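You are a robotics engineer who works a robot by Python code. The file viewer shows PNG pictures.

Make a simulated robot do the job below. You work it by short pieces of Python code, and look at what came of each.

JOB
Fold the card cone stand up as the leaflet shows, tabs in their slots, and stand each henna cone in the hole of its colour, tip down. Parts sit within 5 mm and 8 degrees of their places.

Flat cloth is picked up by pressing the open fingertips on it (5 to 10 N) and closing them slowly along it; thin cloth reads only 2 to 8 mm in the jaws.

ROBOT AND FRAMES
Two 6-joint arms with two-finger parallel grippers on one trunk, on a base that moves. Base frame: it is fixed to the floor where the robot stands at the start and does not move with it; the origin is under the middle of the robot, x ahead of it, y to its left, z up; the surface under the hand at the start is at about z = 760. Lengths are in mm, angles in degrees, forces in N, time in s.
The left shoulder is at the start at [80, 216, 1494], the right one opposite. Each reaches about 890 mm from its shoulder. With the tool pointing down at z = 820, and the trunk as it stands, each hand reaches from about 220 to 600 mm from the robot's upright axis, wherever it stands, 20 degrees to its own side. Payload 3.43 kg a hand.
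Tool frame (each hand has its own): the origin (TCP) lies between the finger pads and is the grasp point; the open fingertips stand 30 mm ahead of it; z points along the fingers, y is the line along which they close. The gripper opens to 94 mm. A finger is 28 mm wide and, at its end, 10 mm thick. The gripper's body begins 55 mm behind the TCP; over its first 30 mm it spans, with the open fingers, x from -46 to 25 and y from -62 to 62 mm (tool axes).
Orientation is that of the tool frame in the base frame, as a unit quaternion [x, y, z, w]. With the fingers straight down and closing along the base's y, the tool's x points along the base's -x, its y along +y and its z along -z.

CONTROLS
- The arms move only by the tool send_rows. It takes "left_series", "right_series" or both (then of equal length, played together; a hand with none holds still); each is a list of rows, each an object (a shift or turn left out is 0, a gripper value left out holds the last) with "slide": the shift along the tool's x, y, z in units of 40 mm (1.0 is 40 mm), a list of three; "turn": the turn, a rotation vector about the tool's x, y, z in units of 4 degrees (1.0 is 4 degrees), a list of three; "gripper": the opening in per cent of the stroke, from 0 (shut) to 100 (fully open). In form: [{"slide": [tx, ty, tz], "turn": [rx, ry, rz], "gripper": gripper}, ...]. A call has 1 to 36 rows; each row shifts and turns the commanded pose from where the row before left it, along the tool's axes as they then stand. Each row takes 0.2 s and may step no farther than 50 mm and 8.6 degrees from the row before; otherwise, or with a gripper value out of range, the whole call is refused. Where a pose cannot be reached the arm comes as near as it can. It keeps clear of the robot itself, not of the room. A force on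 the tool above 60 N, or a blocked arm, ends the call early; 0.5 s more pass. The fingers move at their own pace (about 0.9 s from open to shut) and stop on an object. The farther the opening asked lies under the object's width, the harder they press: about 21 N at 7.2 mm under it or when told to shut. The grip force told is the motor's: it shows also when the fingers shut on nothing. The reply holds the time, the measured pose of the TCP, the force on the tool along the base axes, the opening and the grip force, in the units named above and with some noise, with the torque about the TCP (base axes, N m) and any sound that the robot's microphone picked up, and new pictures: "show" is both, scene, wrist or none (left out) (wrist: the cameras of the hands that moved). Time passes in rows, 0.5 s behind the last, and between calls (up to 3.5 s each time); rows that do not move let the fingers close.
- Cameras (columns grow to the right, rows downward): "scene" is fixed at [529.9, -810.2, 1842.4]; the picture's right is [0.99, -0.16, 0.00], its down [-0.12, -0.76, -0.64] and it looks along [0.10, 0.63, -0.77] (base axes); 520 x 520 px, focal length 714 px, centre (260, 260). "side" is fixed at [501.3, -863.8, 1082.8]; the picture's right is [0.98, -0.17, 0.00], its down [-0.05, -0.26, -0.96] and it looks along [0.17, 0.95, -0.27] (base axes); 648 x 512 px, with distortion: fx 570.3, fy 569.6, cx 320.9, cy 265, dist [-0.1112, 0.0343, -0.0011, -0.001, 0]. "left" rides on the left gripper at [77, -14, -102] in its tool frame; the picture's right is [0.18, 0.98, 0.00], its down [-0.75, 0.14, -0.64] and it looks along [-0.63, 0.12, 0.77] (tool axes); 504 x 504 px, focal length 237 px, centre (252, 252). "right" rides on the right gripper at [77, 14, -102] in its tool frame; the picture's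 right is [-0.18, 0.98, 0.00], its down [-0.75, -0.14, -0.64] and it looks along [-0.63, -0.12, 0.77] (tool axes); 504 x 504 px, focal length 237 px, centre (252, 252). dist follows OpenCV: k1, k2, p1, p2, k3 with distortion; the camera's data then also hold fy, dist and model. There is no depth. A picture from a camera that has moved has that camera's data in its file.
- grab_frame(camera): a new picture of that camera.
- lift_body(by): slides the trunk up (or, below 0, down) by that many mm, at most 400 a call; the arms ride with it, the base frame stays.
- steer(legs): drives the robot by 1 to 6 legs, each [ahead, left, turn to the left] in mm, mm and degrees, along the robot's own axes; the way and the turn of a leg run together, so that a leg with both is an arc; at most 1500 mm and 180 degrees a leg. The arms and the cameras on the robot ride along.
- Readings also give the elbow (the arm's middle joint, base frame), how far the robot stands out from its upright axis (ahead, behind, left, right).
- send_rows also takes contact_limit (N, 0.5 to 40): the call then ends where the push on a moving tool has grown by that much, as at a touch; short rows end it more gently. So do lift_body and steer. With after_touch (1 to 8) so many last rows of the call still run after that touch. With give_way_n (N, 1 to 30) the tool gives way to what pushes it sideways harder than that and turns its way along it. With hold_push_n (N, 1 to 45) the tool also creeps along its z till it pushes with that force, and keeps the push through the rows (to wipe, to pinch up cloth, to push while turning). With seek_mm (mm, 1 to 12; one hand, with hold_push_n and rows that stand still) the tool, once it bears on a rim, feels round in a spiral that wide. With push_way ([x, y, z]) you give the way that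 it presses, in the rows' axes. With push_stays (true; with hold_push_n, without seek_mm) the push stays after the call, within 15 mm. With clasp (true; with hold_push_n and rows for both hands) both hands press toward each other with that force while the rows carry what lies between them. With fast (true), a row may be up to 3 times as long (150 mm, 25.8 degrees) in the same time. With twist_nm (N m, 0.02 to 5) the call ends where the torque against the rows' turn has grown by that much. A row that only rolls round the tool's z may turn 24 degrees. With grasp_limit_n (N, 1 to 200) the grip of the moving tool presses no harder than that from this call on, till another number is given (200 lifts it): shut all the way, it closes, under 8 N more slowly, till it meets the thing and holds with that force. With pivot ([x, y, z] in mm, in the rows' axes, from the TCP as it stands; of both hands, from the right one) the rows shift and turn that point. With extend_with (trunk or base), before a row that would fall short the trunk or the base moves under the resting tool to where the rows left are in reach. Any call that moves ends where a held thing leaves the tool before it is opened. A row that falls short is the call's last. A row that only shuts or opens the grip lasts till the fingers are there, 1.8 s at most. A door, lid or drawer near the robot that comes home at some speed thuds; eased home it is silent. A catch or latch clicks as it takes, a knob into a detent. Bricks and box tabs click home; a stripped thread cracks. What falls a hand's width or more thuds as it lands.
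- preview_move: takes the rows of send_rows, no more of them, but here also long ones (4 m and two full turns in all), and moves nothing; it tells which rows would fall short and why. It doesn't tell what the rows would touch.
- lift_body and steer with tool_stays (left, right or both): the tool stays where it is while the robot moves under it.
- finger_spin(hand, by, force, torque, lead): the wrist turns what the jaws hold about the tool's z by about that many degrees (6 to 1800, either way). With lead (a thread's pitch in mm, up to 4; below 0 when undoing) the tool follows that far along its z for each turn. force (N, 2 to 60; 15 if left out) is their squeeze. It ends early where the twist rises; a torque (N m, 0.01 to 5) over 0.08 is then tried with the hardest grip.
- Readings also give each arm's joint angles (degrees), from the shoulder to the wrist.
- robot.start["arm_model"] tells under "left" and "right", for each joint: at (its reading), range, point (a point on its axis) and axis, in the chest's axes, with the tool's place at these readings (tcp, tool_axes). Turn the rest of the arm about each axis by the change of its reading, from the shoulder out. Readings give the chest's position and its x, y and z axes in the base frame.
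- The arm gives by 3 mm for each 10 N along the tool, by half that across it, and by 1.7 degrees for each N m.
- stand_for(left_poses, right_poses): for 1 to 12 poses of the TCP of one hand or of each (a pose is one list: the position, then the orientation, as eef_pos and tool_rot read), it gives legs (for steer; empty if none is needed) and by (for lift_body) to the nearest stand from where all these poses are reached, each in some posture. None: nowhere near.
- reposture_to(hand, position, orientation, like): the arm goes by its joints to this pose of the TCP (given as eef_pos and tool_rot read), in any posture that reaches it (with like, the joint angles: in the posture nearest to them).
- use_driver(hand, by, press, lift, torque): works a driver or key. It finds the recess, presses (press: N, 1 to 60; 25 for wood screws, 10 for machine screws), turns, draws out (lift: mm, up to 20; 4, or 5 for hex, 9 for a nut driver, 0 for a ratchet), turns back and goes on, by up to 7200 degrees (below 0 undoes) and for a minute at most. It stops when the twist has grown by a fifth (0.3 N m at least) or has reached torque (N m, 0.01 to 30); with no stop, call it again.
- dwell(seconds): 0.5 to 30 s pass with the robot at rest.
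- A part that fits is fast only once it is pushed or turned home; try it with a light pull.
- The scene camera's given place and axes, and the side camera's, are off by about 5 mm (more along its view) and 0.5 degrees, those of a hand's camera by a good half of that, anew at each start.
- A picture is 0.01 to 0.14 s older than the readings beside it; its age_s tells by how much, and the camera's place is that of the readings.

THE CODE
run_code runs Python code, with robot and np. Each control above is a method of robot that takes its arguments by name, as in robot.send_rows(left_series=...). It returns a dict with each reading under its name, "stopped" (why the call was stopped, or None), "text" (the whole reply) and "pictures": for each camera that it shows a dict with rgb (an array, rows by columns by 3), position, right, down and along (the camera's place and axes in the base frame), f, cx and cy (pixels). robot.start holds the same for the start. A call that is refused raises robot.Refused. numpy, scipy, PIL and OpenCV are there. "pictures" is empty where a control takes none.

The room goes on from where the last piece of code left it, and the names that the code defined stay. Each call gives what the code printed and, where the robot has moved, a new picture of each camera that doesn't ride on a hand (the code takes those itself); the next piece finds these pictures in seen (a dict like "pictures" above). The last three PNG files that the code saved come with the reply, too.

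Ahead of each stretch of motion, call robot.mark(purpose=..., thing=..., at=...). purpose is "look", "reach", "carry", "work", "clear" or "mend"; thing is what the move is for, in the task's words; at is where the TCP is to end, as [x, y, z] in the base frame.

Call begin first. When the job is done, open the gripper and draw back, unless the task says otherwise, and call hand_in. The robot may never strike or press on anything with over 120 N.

Request:
begin()

```text
The code runs in /workdir/runs/start0.
t: 0.0
left_eef_pos: [572.2, 245.2, 1076.8]
left_tool_rot: [0.0, 1.0, 0.0, 0.0]
left_wrist_force: [-0.1, 1.6, 0.2]
left_wrist_torque: [0.01, -0.01, -0.02]
left_opening: 94.1
left_grip_force: 0.1
left_joint angles: [3.6, 25.5, 0.0, 89.5, 0.0, -114.9, -3.6]
left_elbow: [269.7, 223.8, 1182.1]
right_eef_pos: [562.2, -234.3, 1021.6]
right_tool_rot: [0.0, 1.0, 0.0, 0.0]
right_wrist_force: [0.6, 0.3, 0.0]
right_wrist_torque: [0.0, 0.0, -0.04]
right_opening: 94.0
right_grip_force: 0.0
right_joint angles: [2.2, 21.5, 0.0, 85.4, 0.0, -106.9, -2.2]
right_elbow: [247.9, -223.9, 1172.8]
trunk travel left (down, up): [-826.0, 14.0]
robot x, y, heading: [-0.2, -2.2, 0.0]
stands out: [618.0, 332.0, 308.0, 304.0]
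chest position: [0.4, -0.5, 1493.7]
chest axes: [[1.0, 0.0, -0.0003], [0.0, 1.0, 0.0], [0.0003, 0.0, 1.0]]
at 0 s; pictures: scene, side
```

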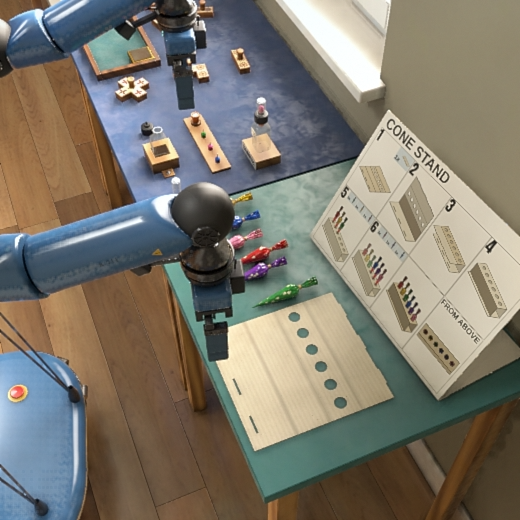

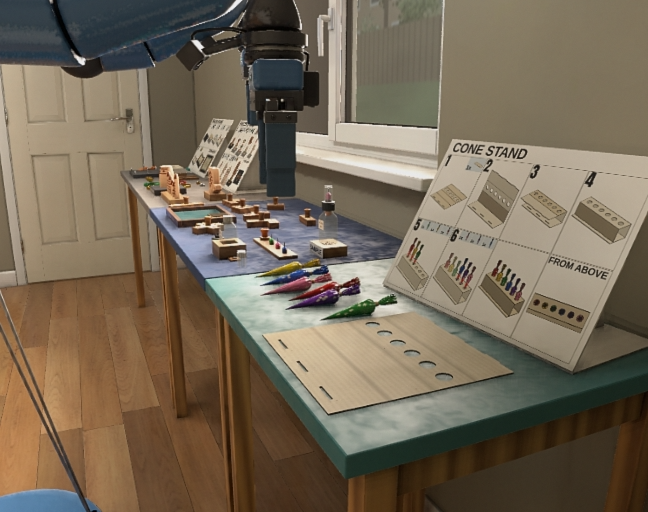

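```python
from PIL import Image
import cv2, json
print(robot.start.keys())
pics={}
for c in ['scene','side','left','right']:
    r=robot.grab_frame(camera=c)
    p=r['pictures'][c]; pics[c]=p
    print(c,{k:v for k,v in p.items() if k!='rgb'})
    Image.fromarray(p['rgb']).save(f'{c}0.png')
def up(p,box,s,name):
    im=Image.fromarray(p['rgb']).crop(box); im=im.resize((int(im.width*s),int(im.height*s)),Image.LANCZOS); im.save(name)
up(pics['side'],(370,120,648,390),4,'a.png')
up(pics['right'],(0,0,504,504),2,'b.png')
up(pics['left'],(0,0,504,504),2,'c.png')
print(json.dumps(robot.start['arm_model']))
```

```text
dict_keys(['stopped', 'text', 't', 'left_eef_pos', 'left_tool_rot', 'left_wrist_force', 'left_wrist_torque', 'left_opening', 'left_grip_force', 'left_joint angles', 'left_elbow', 'right_eef_pos', 'right_tool_rot', 'right_wrist_force', 'right_wrist_torque', 'right_opening', 'right_grip_force', 'right_joint angles', 'right_elbow', 'trunk travel left (down, up)', 'robot x, y, heading', 'stands out', 'chest position', 'chest axes', 'pictures', 'arm_model'])
scene {'position': array([ 529.9, -810.2, 1842.4]), 'right': array([ 0.9869, -0.1613,  0.    ]), 'down': array([-0.1241, -0.7596, -0.6384]), 'along': array([ 0.103 ,  0.63  , -0.7697]), 'f': 714.3, 'cx': 260.0, 'cy': 260.0, 'age_s': 0.098}
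side {'position': array([ 501.3, -863.8, 1082.8]), 'right': array([ 0.985 , -0.1723,  0.    ]), 'down': array([-0.0461, -0.2633, -0.9636]), 'along': array([ 0.1661,  0.9492, -0.2673]), 'f': 570.3, 'cx': 320.9, 'cy': 265.0, 'fy': 569.6, 'dist': array([-0.1112,  0.0343, -0.0011, -0.001 ,  0.    ]), 'model': 'radial', 'age_s': 0.111}
left {'position': array([ 494.2,  231.2, 1181.1]), 'right': array([-1.832e-01,  9.831e-01, -6.000e-04]), 'down': array([0.7535, 0.1408, 0.6423]), 'along': array([ 0.6315,  0.1171, -0.7665]), 'f': 237.4, 'cx': 252.0, 'cy': 252.0, 'age_s': 0.033}
right {'position': array([ 484.5, -219.5, 1124.6]), 'right': array([1.845e-01, 9.828e-01, 4.000e-04]), 'down': array([ 0.7536, -0.1417,  0.6419]), 'along': array([ 0.6309, -0.1182, -0.7668]), 'f': 237.4, 'cx': 252.0, 'cy': 252.0, 'age_s': 0.045}
{"left": {"at": [3.56, 25.49, 0.0, 89.46, 0.0, -114.94, -3.56], "range": [[-107.0, 107.0], [-66.0, 124.0], [0.0, 0.0], [2.0, 147.0], [-164.0, 164.0], [-115.0, 115.0], [-172.0, 172.0]], "point": [[79.6, 215.6, 102.1], [79.6, 215.6, 0.2], [126.3, 218.5, -97.9], [268.7, 227.4, -311.0], [376.2, 234.1, -301.6], [571.6, 246.2, -210.5], [571.6, 246.2, -280.5]], "axis": [[-0.0003, 0.0, 1.0], [0.0621, -0.9981, 0.0], [0.0, 0.0, 0.0], [0.0621, -0.9981, 0.0], [-0.9049, -0.0563, -0.4219], [0.0621, -0.9981, 0.0], [-0.0003, -0.0001, 1.0]], "slides": [false, false, false, false, false, false, false], "tcp": [571.7, 246.2, -415.5], "tool_axes": [[-1.0, 0.0, -0.0003], [0.0, 1.0, 0.0001], [0.0003, 0.0001, -1.0]]}, "right": {"at": [2.21, 21.46, 0.0, 85.41, -0.01, -106.87, -2.21], "range": [[-107.0, 107.0], [-66.0, 124.0], [0.0, 0.0], [2.0, 147.0], [-164.0, 164.0], [-115.0, 115.0], [-172.0, 172.0]], "point": [[79.6, -215.6, 102.1], [79.6, -215.6, 0.2], [119.4, -217.2, -101.0], [246.6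, -222.1, -323.5], [354.5, -226.3, -329.4], [561.0, -234.2, -266.7], [561.0, -234.2, -336.7]], "axis": [[0.0003, 0.0, -1.0], [-0.0386, -0.9993, 0.0], [0.0, 0.0, 0.0], [-0.0386, -0.9993, 0.0], [0.9562, -0.0369, 0.2905], [-0.0386, -0.9993, 0.0001], [0.0003, -0.0001, -1.0]], "slides": [false, false, false, false, false, false, false], "tcp": [561.0, -234.2, -471.7], "tool_axes": [[-1.0, 0.0, -0.0003], [0.0, 1.0, -0.0001], [0.0003, -0.0001, -1.0]]}}
at 0 s; pictures: a.png, b.png, c.png
```

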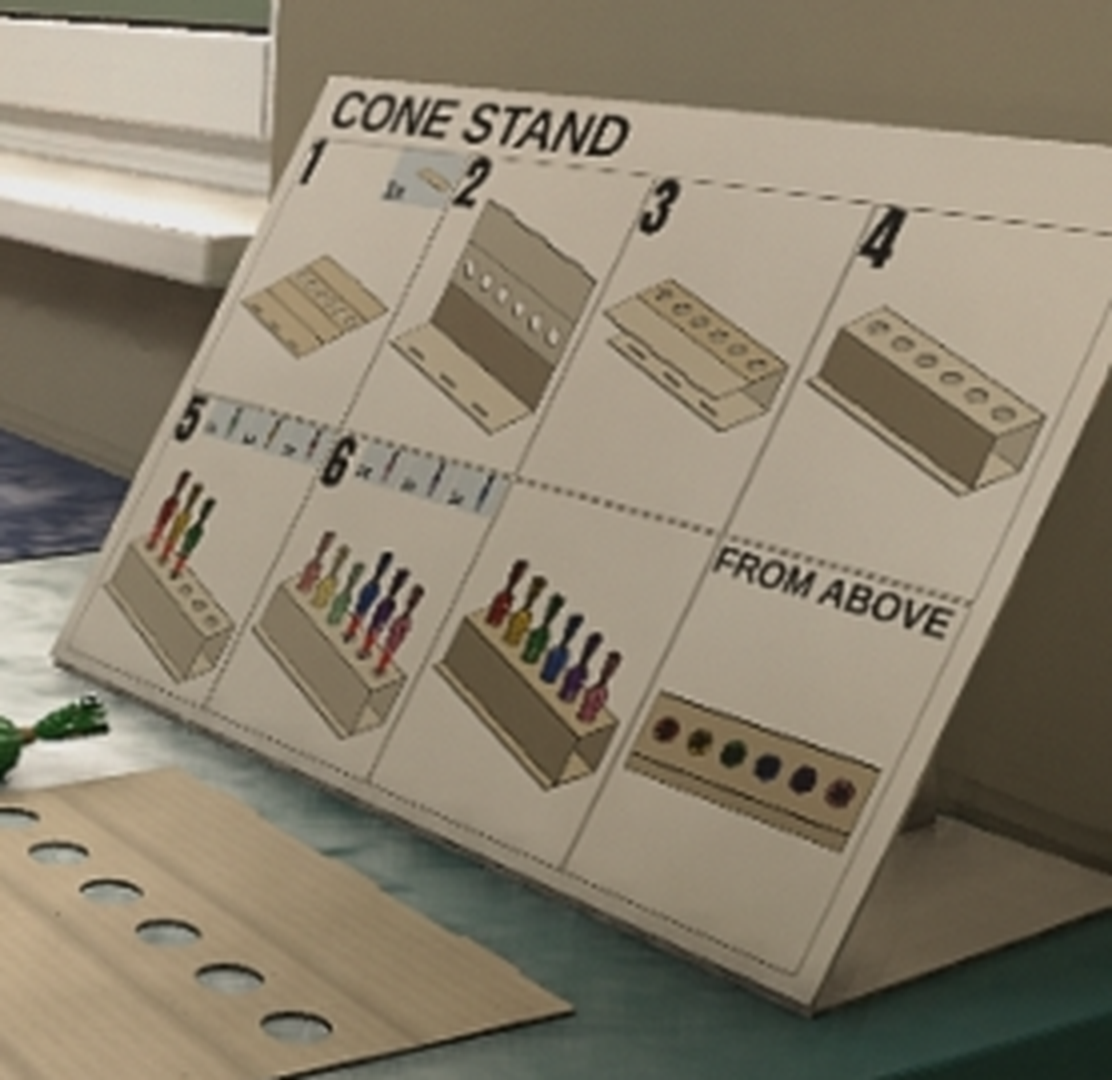

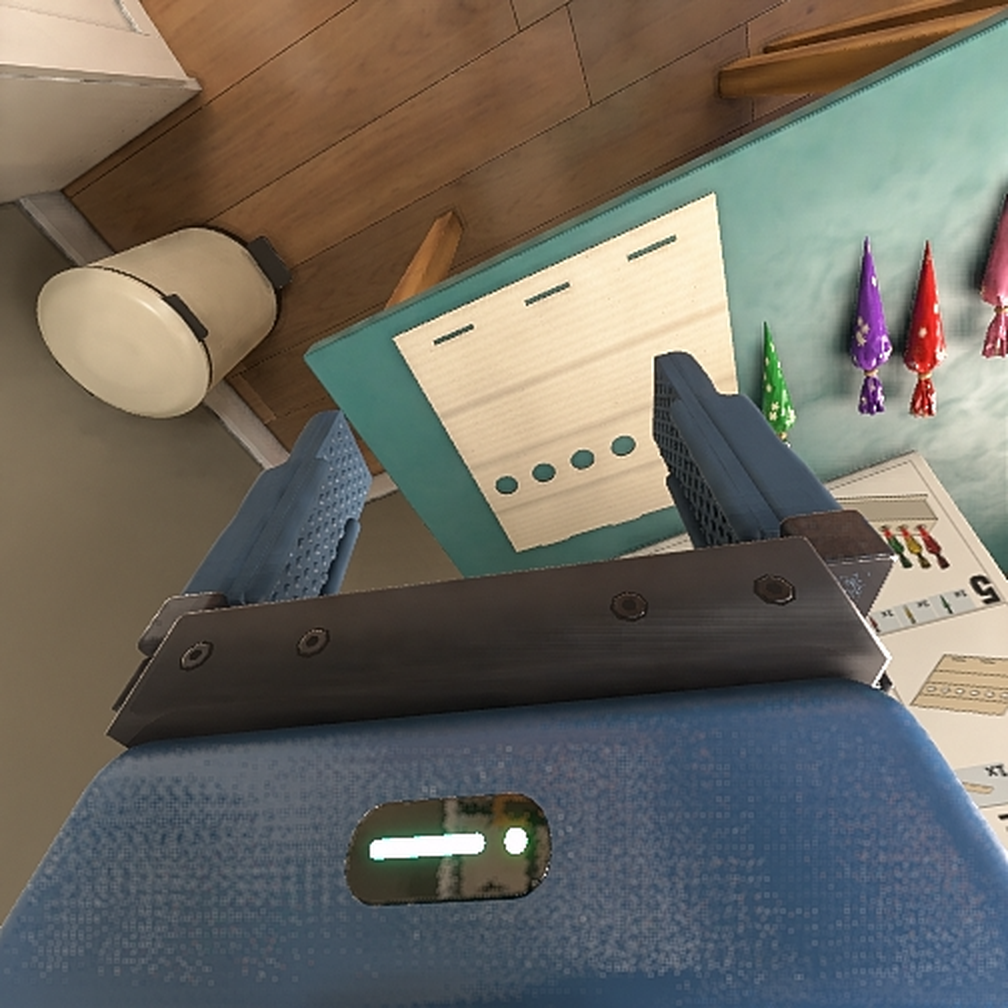

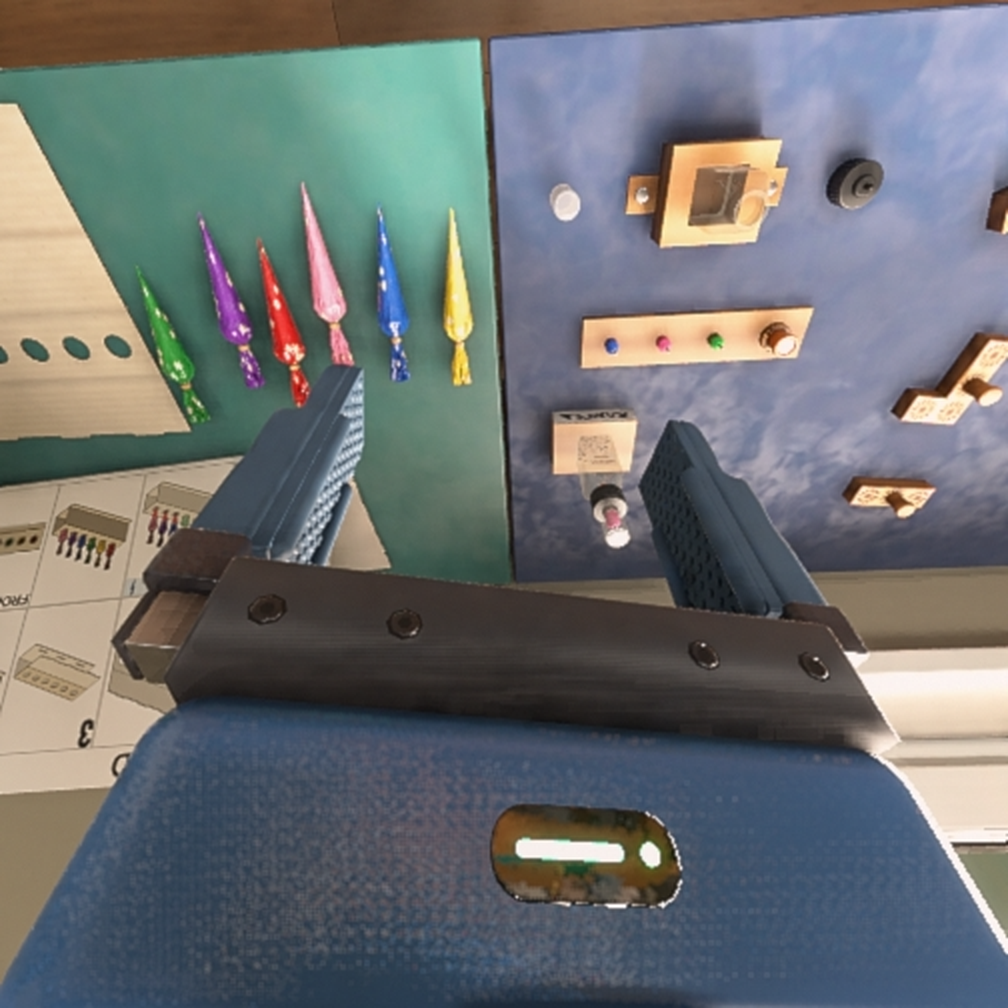

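```python
def avgpic(c,n=6):
    acc=None
    for i in range(n):
        p=robot.grab_frame(camera=c)['pictures'][c]
        acc=p['rgb'].astype(float) if acc is None else acc+p['rgb']
    p=dict(p); p['rgb']=np.clip(acc/n,0,255).astype(np.uint8); p['rgbf']=acc/n
    return p
def proj(p,X):
    X=np.asarray(X,float); d=X-p['position']
    x=d@p['right']; y=d@p['down']; z=d@p['along']
    x=x/z; y=y/z
    if 'dist' in p:
        k1,k2,p1,p2,k3=p['dist']; r2=x*x+y*y; s=1+k1*r2+k2*r2*r2+k3*r2**3
        x,y=x*s+2*p1*x*y+p2*(r2+2*x*x), y*s+p1*(r2+2*y*y)+2*p2*x*y
    return np.stack([p['cx']+p['f']*x,p['cy']+p.get('fy',p['f'])*y],-1)
def ray(p,uv):
    u,v=uv
    x=(u-p['cx'])/p['f']; y=(v-p['cy'])/p.get('fy',p['f'])
    if 'dist' in p:
        K=np.array([[p['f'],0,p['cx']],[0,p['fy'],p['cy']],[0,0,1.]])
        x,y=cv2.undistortPoints(np.array([[[u,v]]],float),K,p['dist'])[0,0]
    d=x*p['right']+y*p['down']+p['along']; return d/np.linalg.norm(d)
def onz(p,uv,z):
    d=ray(p,uv); return p['position']+d*(z-p['position'][2])/d[2]
def tri(obs):
    A=np.zeros((3,3));b=np.zeros(3)
    for p,uv in obs:
        d=ray(p,uv);M=np.eye(3)-np.outer(d,d);A+=M;b+=M@p['position']
    X=np.linalg.solve(A,b)
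    return X,[np.round(proj(p,X)-uv,1) for p,uv in obs]
def rect(p,o,ex,ey,w,h,s):
    i,j=np.meshgrid(np.arange(int(w*s))/s,np.arange(int(h*s))/s)
    X=np.asarray(o,float)+i[...,None]*np.asarray(ex,float)+j[...,None]*np.asarray(ey,float)
    uv=(proj(p,X)-0.5).astype(np.float32)
    return cv2.remap(p['rgb'],uv[...,0],uv[...,1],cv2.INTER_CUBIC)
P0={c:avgpic(c,8) for c in ['scene','side','left','right']}
up(P0['scene'],(300,100,520,410),4,'a.png')
up(P0['scene'],(200,180,410,460),4,'b.png')
up(P0['side'],(240,240,530,430),4,'c.png')
```

```text
at 0 s; pictures: a.png, b.png, c.png
```

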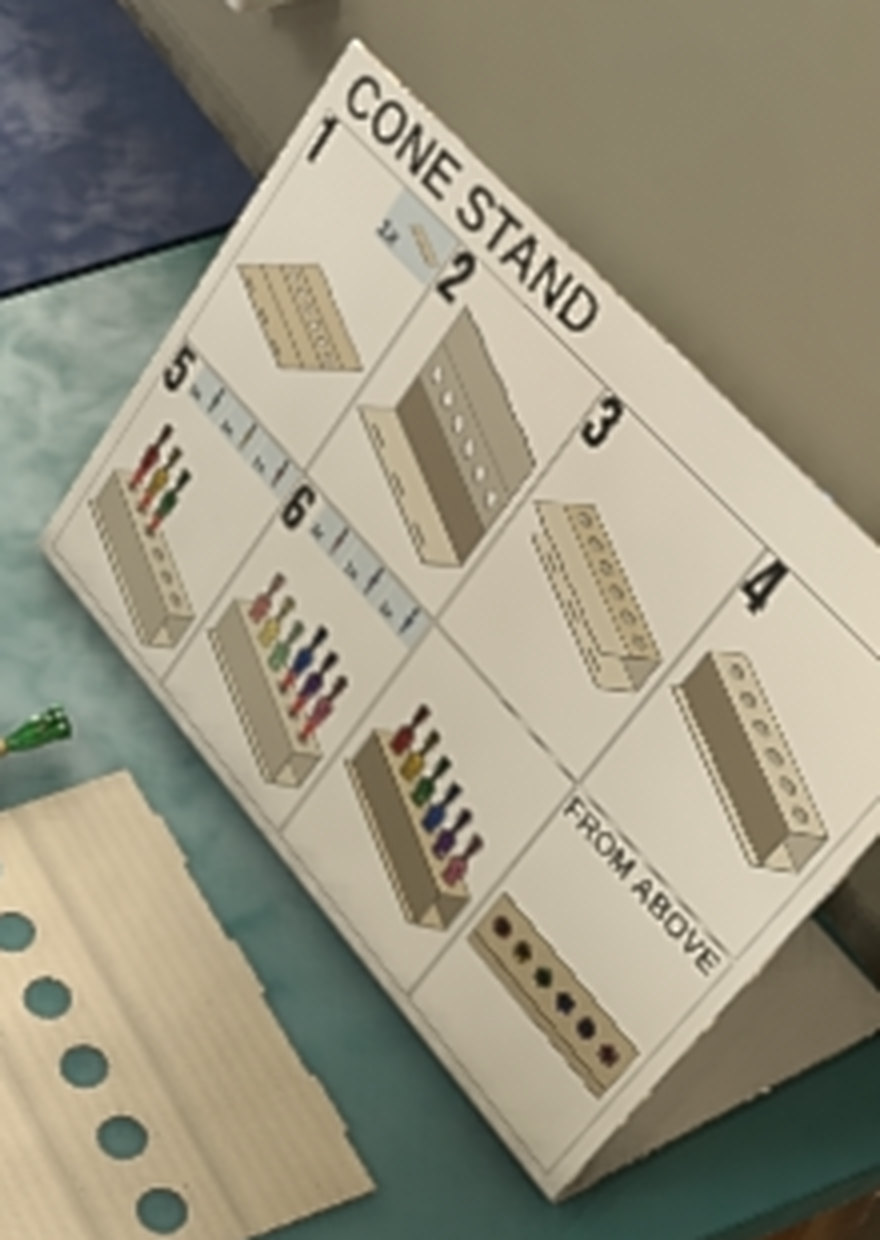

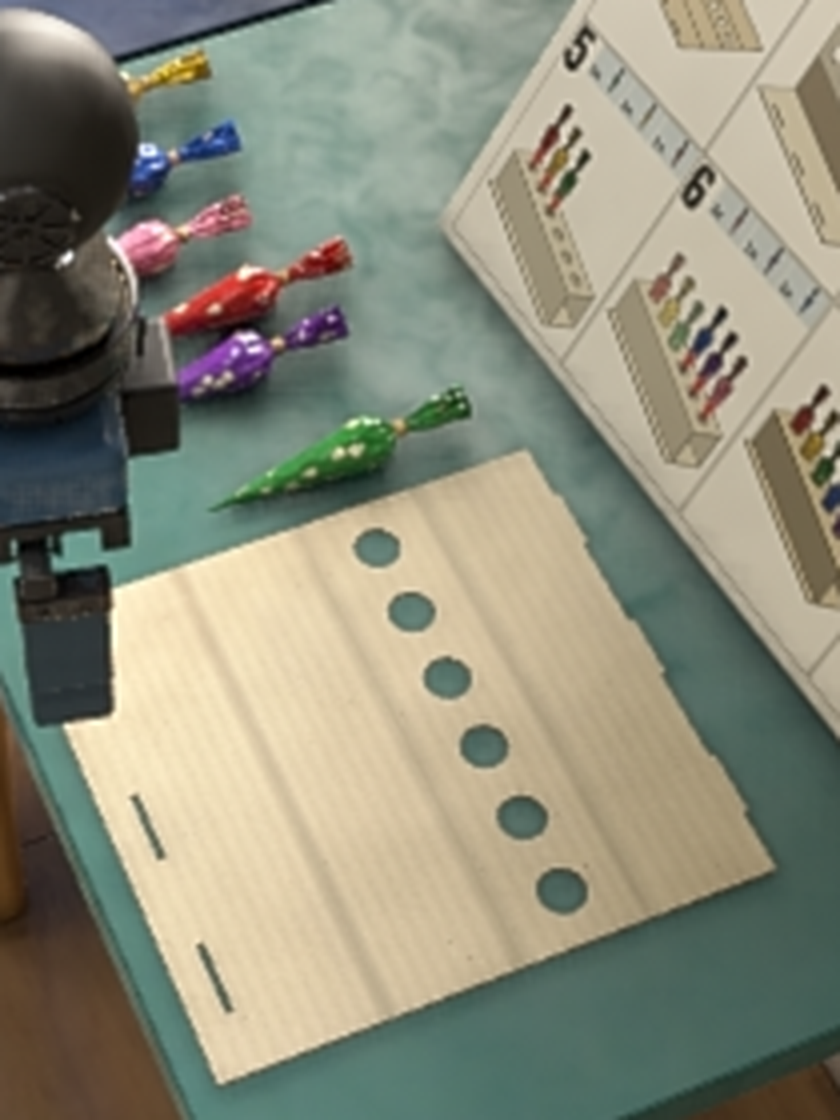

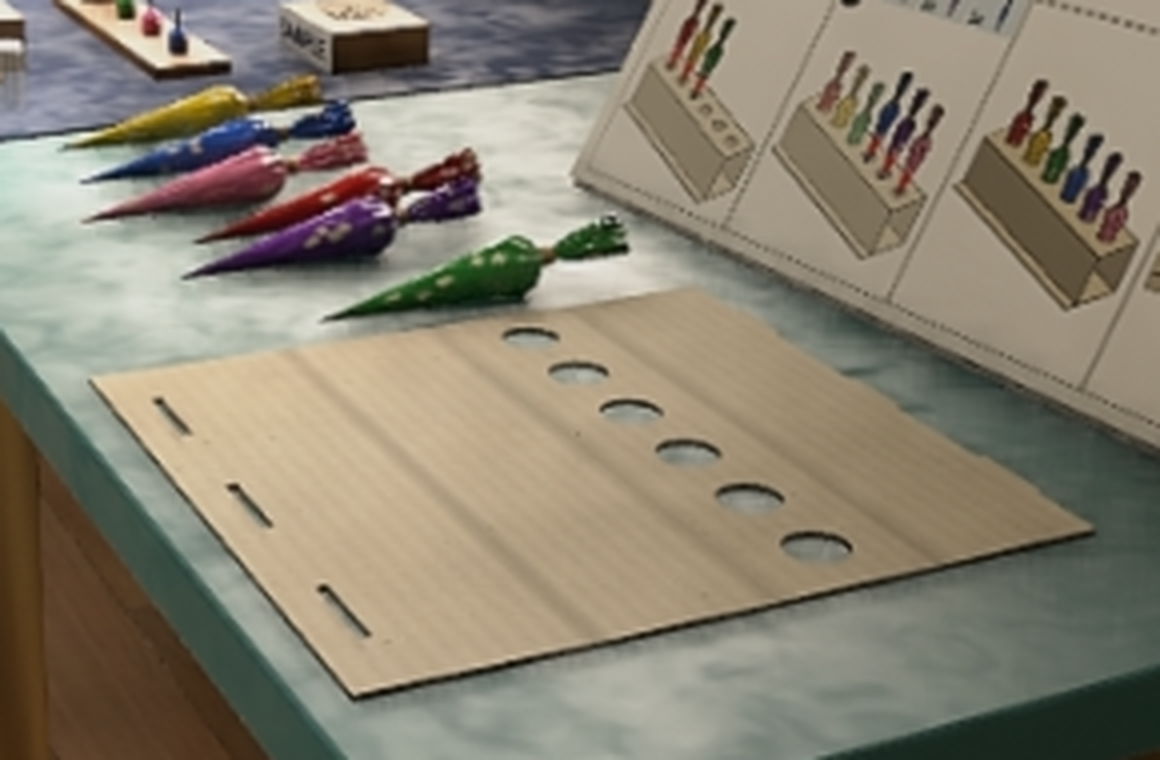

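```python
np.set_printoptions(suppress=True,precision=2,linewidth=160)
sc=lambda x,y:np.array([200+x/4,180+y/4]); sd=lambda x,y:np.array([240+x/4,240+y/4]); w2=lambda x,y:np.array([x/2,y/2])
S,D,L,R=P0['scene'],P0['side'],P0['left'],P0['right']
pts={
'near_right':[(S,sc(221,1083)),(D,sd(354,695)),(R,w2(393,337))],
'far_right':[(S,sc(776,868)),(D,sd(1095,530)),(R,w2(516,551))],
'far_left':[(S,sc(528,450)),(D,sd(696,287)),(L,w2(189,432))],
'near_left':[(D,sd(89,380)),(R,w2(715,193)),(L,w2(16,104))],
'h6':[(S,sc(562,890)),(D,sd(816,546)),(R,w2(507,485))],
'h5':[(S,sc(522,817)),(D,sd(749,497)),(R,w2(544,472))],
'h4':[(S,sc(484,746)),(D,sd(688,452)),(R,w2(582,459))],
'h3':[(S,sc(447,677)),(D,sd(631,410)),(R,w2(623,445)),(L,w2(36,350))],
'h2':[(S,sc(411,611)),(D,sd(578,372)),(L,w2(76,349))],
'h1':[(S,sc(377,547)),(D,sd(530,336)),(L,w2(118,346))],
'leaf_bl':[(S,np.array([300+40/4,100+543/4])),(D,np.array([370+52/4,120+655/4])),(R,w2(918,452))],
'leaf_br':[(S,np.array([300+555/4,100+1200/4])),(D,np.array([370+810/4,120+1012/4]))],
'leaf_tl':[(S,np.array([300+355/4,100+40/4])),(D,np.array([370+331/4,120+76/4]))],
}
for k,v in pts.items(): print(k,*tri(v))
a=[rect(p,[900,50,761],[0,-1,0],[-1,0,0],550,480,2) for p in (S,D,R,L)]
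Image.fromarray(a[0]).save('a.png');Image.fromarray(a[1]).save('b.png');Image.fromarray(a[2]).save('c.png')
```

```text
near_right [ 602.36 -324.69  765.74] [array([0.5, 2.9]), array([-1.5, -2.4]), array([1.9, 0.4])]
far_right [ 848.62 -270.44  766.31] [array([1.3, 4.2]), array([-2.4, -2.3]), array([1.9, 0.5])]
far_left [797.94 -33.76 766.5 ] [array([2. , 1.4]), array([-1.2, -2.1]), array([ 0.8, -1.1])]
near_left [551.5  -93.09 763.49] [array([1.2, 0.5]), array([1., 0.]), array([-1.4, -1.9])]
h6 [ 757.69 -264.48  766.56] [array([1.2, 3.3]), array([-2. , -2.1]), array([1.7, 0.3])]
h5 [ 749.12 -227.8   766.59] [array([1.3, 3.2]), array([-2. , -1.8]), array([1.7, 0.3])]
h4 [ 740.68 -191.53  767.04] [array([1.4, 3.3]), array([-1.9, -1.7]), array([2. , 0.3])]
h3 [ 733.89 -152.64  765.47] [array([2.1, 2.7]), array([-1.1, -1. ]), array([2.9, 0.4]), array([-1.2, -1.4])]
h2 [ 725.63 -113.17  766.27] [array([2. , 1.2]), array([-1.2, -2. ]), array([ 0.7, -1.2])]
h1 [716.93 -75.93 766.11] [array([1.8, 1.1]), array([-1.4, -1.6]), array([ 0.7, -0.7])]
leaf_bl [785.49 106.34 769.59] [array([2.2, 2.7]), array([-1.1, -0.8]), array([ 3.5, -0.5])]
leaf_br [ 927.17 -279.    759.31] [array([2.2, 1. ]), array([-3.1, -0.6])]
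leaf_tl [ 927.45  162.1  1028.05] [array([2.6, 0.5]), array([-2.5, -0.1])]
at 0 s; pictures: a.png, b.png, c.png
```

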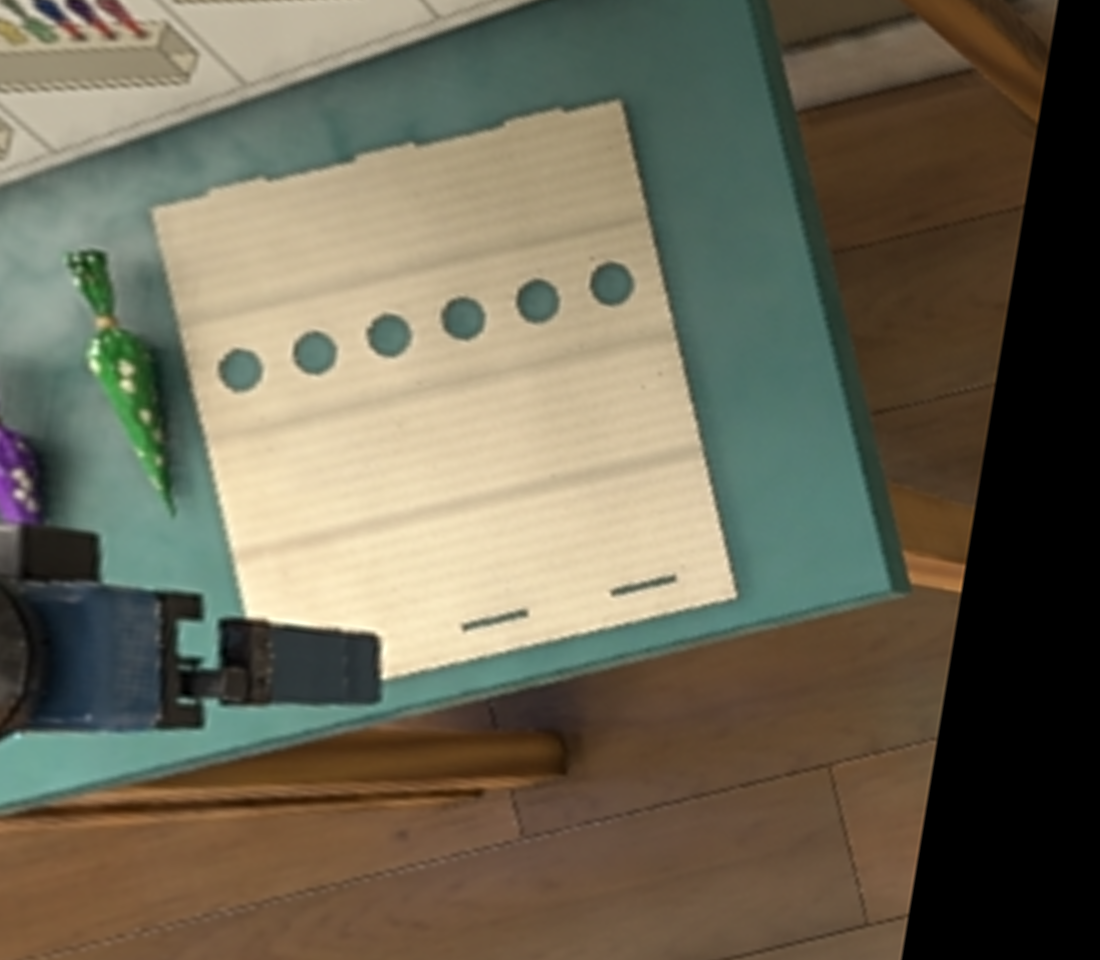

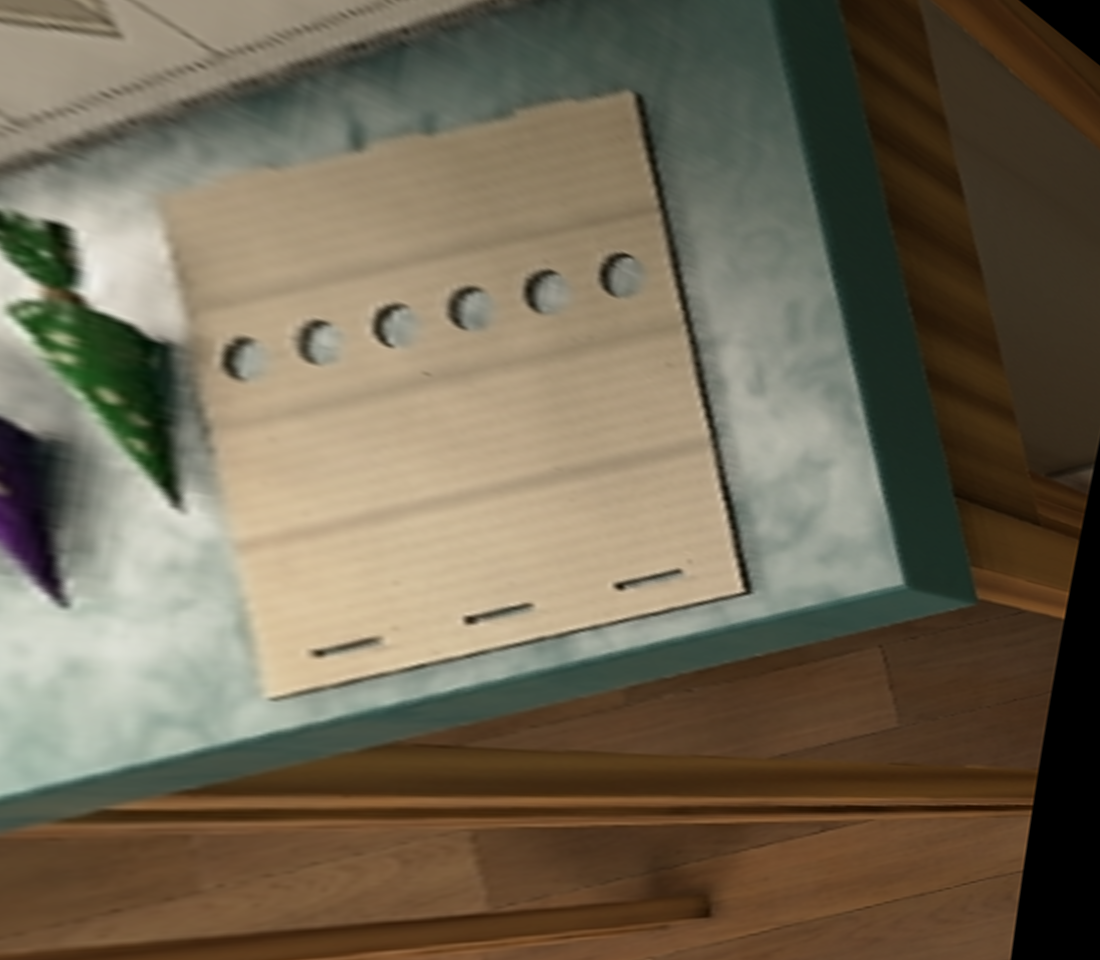

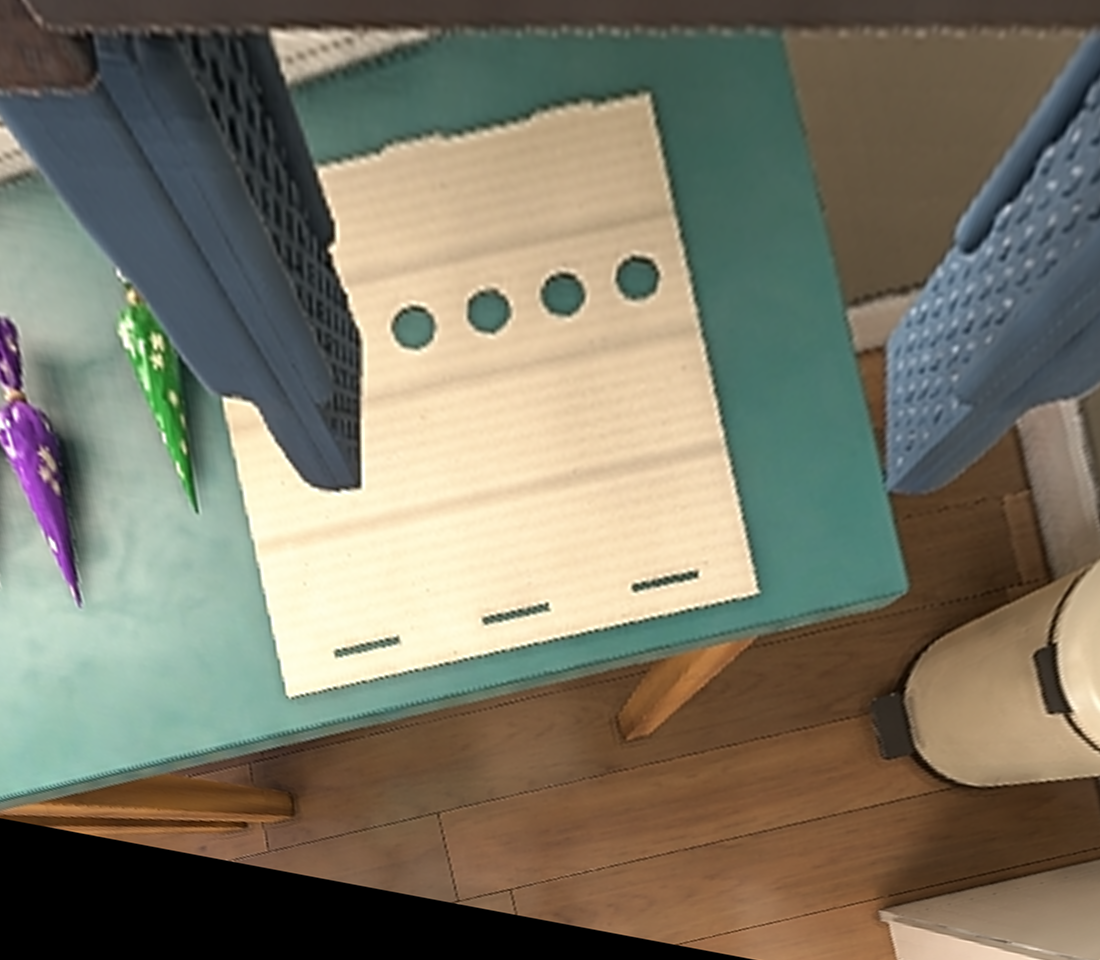

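```python
from scipy.spatial.transform import Rotation as Rot
from scipy.optimize import least_squares
print('cabinet',onz(R,w2(197,90),0),onz(R,w2(65,190),0),onz(R,w2(170,45),0))
print('bin',onz(R,w2(280,265),0),onz(R,w2(250,330),0))
print('legs',onz(R,w2(450,215),0),onz(R,w2(722,80),0))
print('base front',onz(S,(88,400),250),onz(S,(75,470),250),onz(S,(60,355),250))
print('table corner',tri([(S,np.array([266,497.])),(D,np.array([347,456.])),(R,w2(306,352))]))
a=rect(R,[1300,600,0],[0,-1,0],[-1,0,0],2000,1600,0.5);b=rect(S,[1300,600,0],[0,-1,0],[-1,0,0],2000,1600,0.5)
Image.fromarray(a).save('a.png');Image.fromarray(b).save('b.png')
up(R,(180,80,400,300),5,'c.png')
```

```text
cabinet [ 361.18 -753.6     0.  ] [  448.58 -1100.16     0.  ] [ 300.2  -764.59    0.  ]
bin [ 654.22 -746.19    0.  ] [ 771.78 -883.8     0.  ]
legs [ 631.41 -359.13    0.  ] [520.29 166.25   0.  ]
base front [247.01 115.11 250.  ] [215.4  -64.29 250.  ] [176.18 259.6  250.  ]
table corner (array([ 605.72, -398.67,  759.91]), [array([-0.5,  2.6]), array([-2.7, -1.5]), array([2.2, 2.2])])
at 0 s; pictures: a.png, b.png, c.png
```

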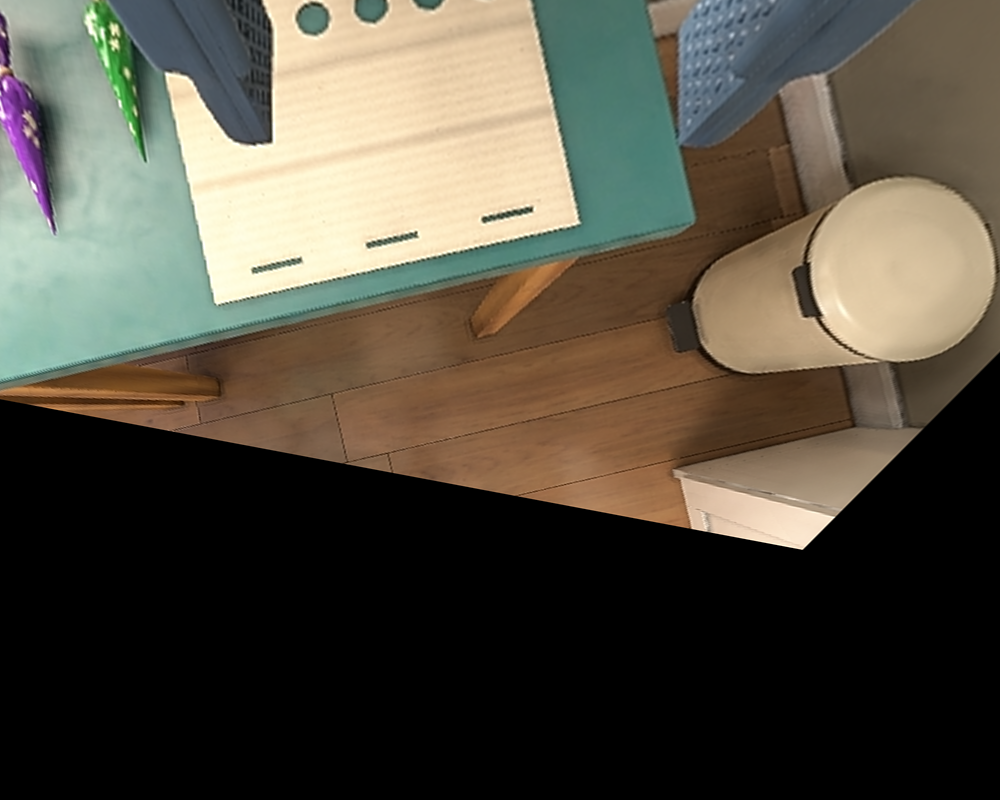

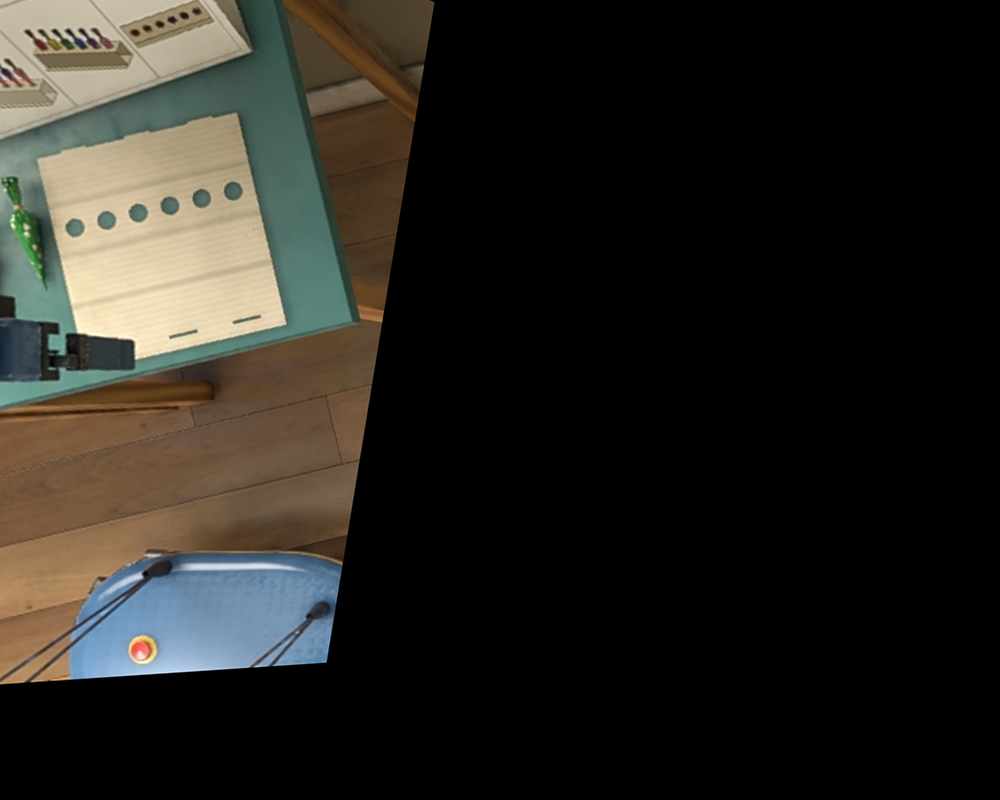

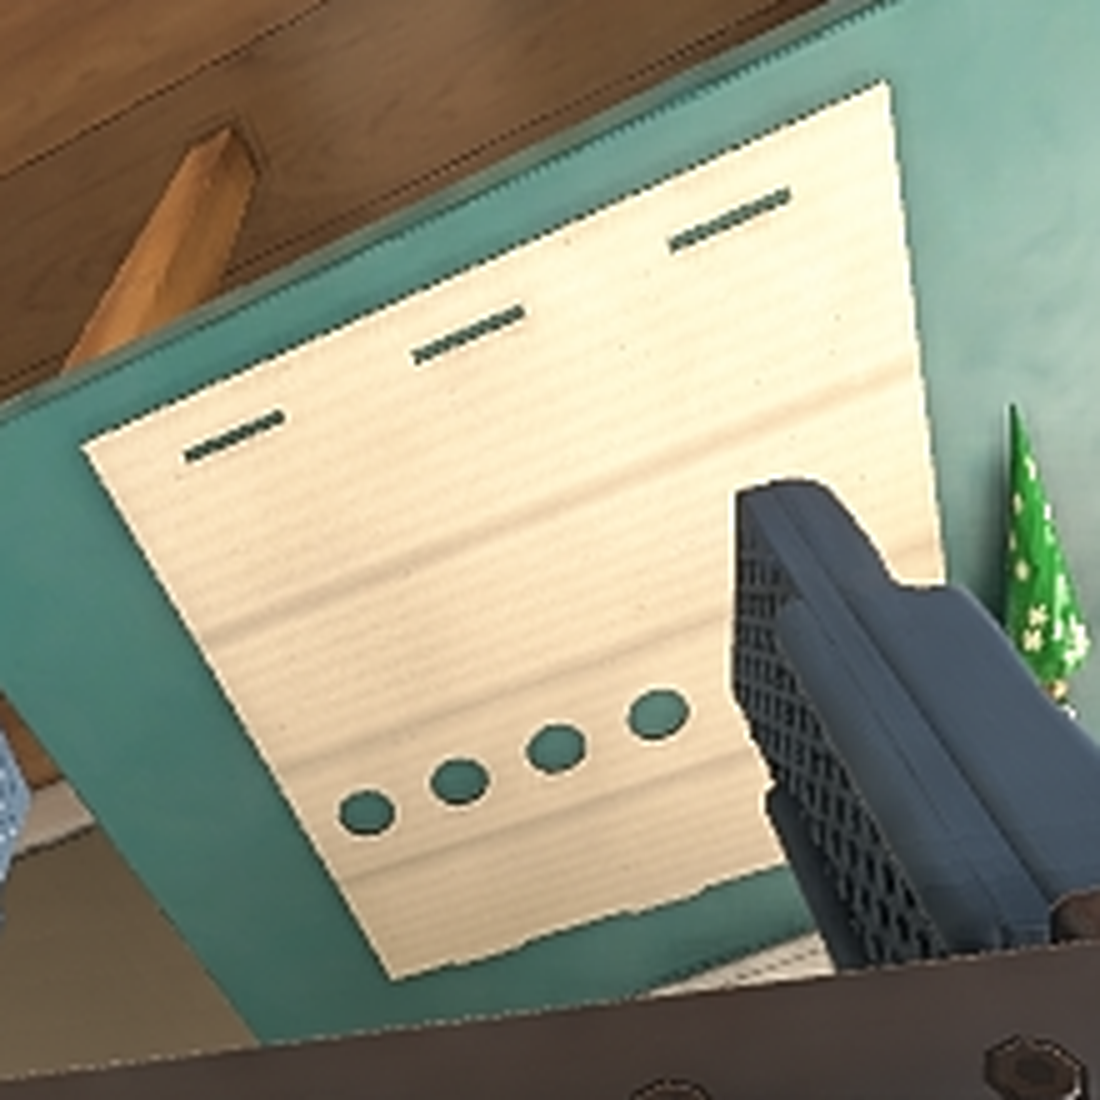

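```python
AM=robot.start['arm_model']
JI=[0,1,3,4,5,6]
def fk(hand,q,chest_p,chest_R,full=False):
    m=AM[hand]; Rr=np.eye(3); t=np.zeros(3); P=[]
    for k,i in enumerate(JI):
        a=np.array(m['axis'][i]);a=a/np.linalg.norm(a);p=np.array(m['point'][i])
        P.append(chest_p+chest_R@(Rr@p+t))
        Ri=Rot.from_rotvec(a*np.radians(q[k]-m['at'][i])).as_matrix()
        t=t+Rr@(p-Ri@p); Rr=Rr@Ri
    pos=chest_p+chest_R@(Rr@np.array(m['tcp'])+t); Rt=chest_R@Rr@np.array(m['tool_axes']).T
    return (pos,Rt,P) if full else (pos,Rt)
LIM=np.array([AM['left']['range'][i] for i in JI])
def ik(hand,pos,Rt,cp,cR,q0,lim=True):
    def f(q):
        p,Rq=fk(hand,q,cp,cR); return np.r_[p-pos,200*Rot.from_matrix(Rq@Rt.T).as_rotvec()]
    if lim: s=least_squares(f,np.clip(q0,LIM[:,0]+.01,LIM[:,1]-.01),bounds=(LIM[:,0],LIM[:,1]),xtol=1e-5,ftol=1e-6)
    else: s=least_squares(f,q0,method='lm',xtol=1e-5,ftol=1e-6)
    return s.x,np.linalg.norm(s.fun)
def Rz(a): return Rot.from_euler('z',a,degrees=True).as_matrix()
th=np.radians(12.6); V=np.array([np.cos(th),np.sin(th),0]); U=np.array([-np.sin(th),np.cos(th),0]); Z=np.array([0,0,1.])
O=np.array([606,-399,0.])
T=lambda u,v,z:O+u*U+v*V+z*Z
iT=lambda X:np.array([(X-O)@U,(X-O)@V,X[2]])
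for nm,p,z in(('a.png',S,762),('b.png',R,762),('c.png',L,762)):
    u0=400 if nm!='c.png' else 700
    im=rect(p,T(u0,320,z),-U,-V,450,350,2.5).copy()
    for u in range(u0,u0-450,-50):
        x=int((u0-u)*2.5); cv2.line(im,(x,0),(x,12),(255,0,0),1); cv2.putText(im,str(u),(x+2,24),0,0.45,(255,0,0))
    for v in range(300,-30,-50):
        y=int((320-v)*2.5); cv2.line(im,(0,y),(12,y),(255,0,0),1); cv2.putText(im,str(v),(14,y+4),0,0.45,(255,0,0))
    Image.fromarray(im).save(nm)
```

```text
at 0 s; pictures: a.png, b.png, c.png
```

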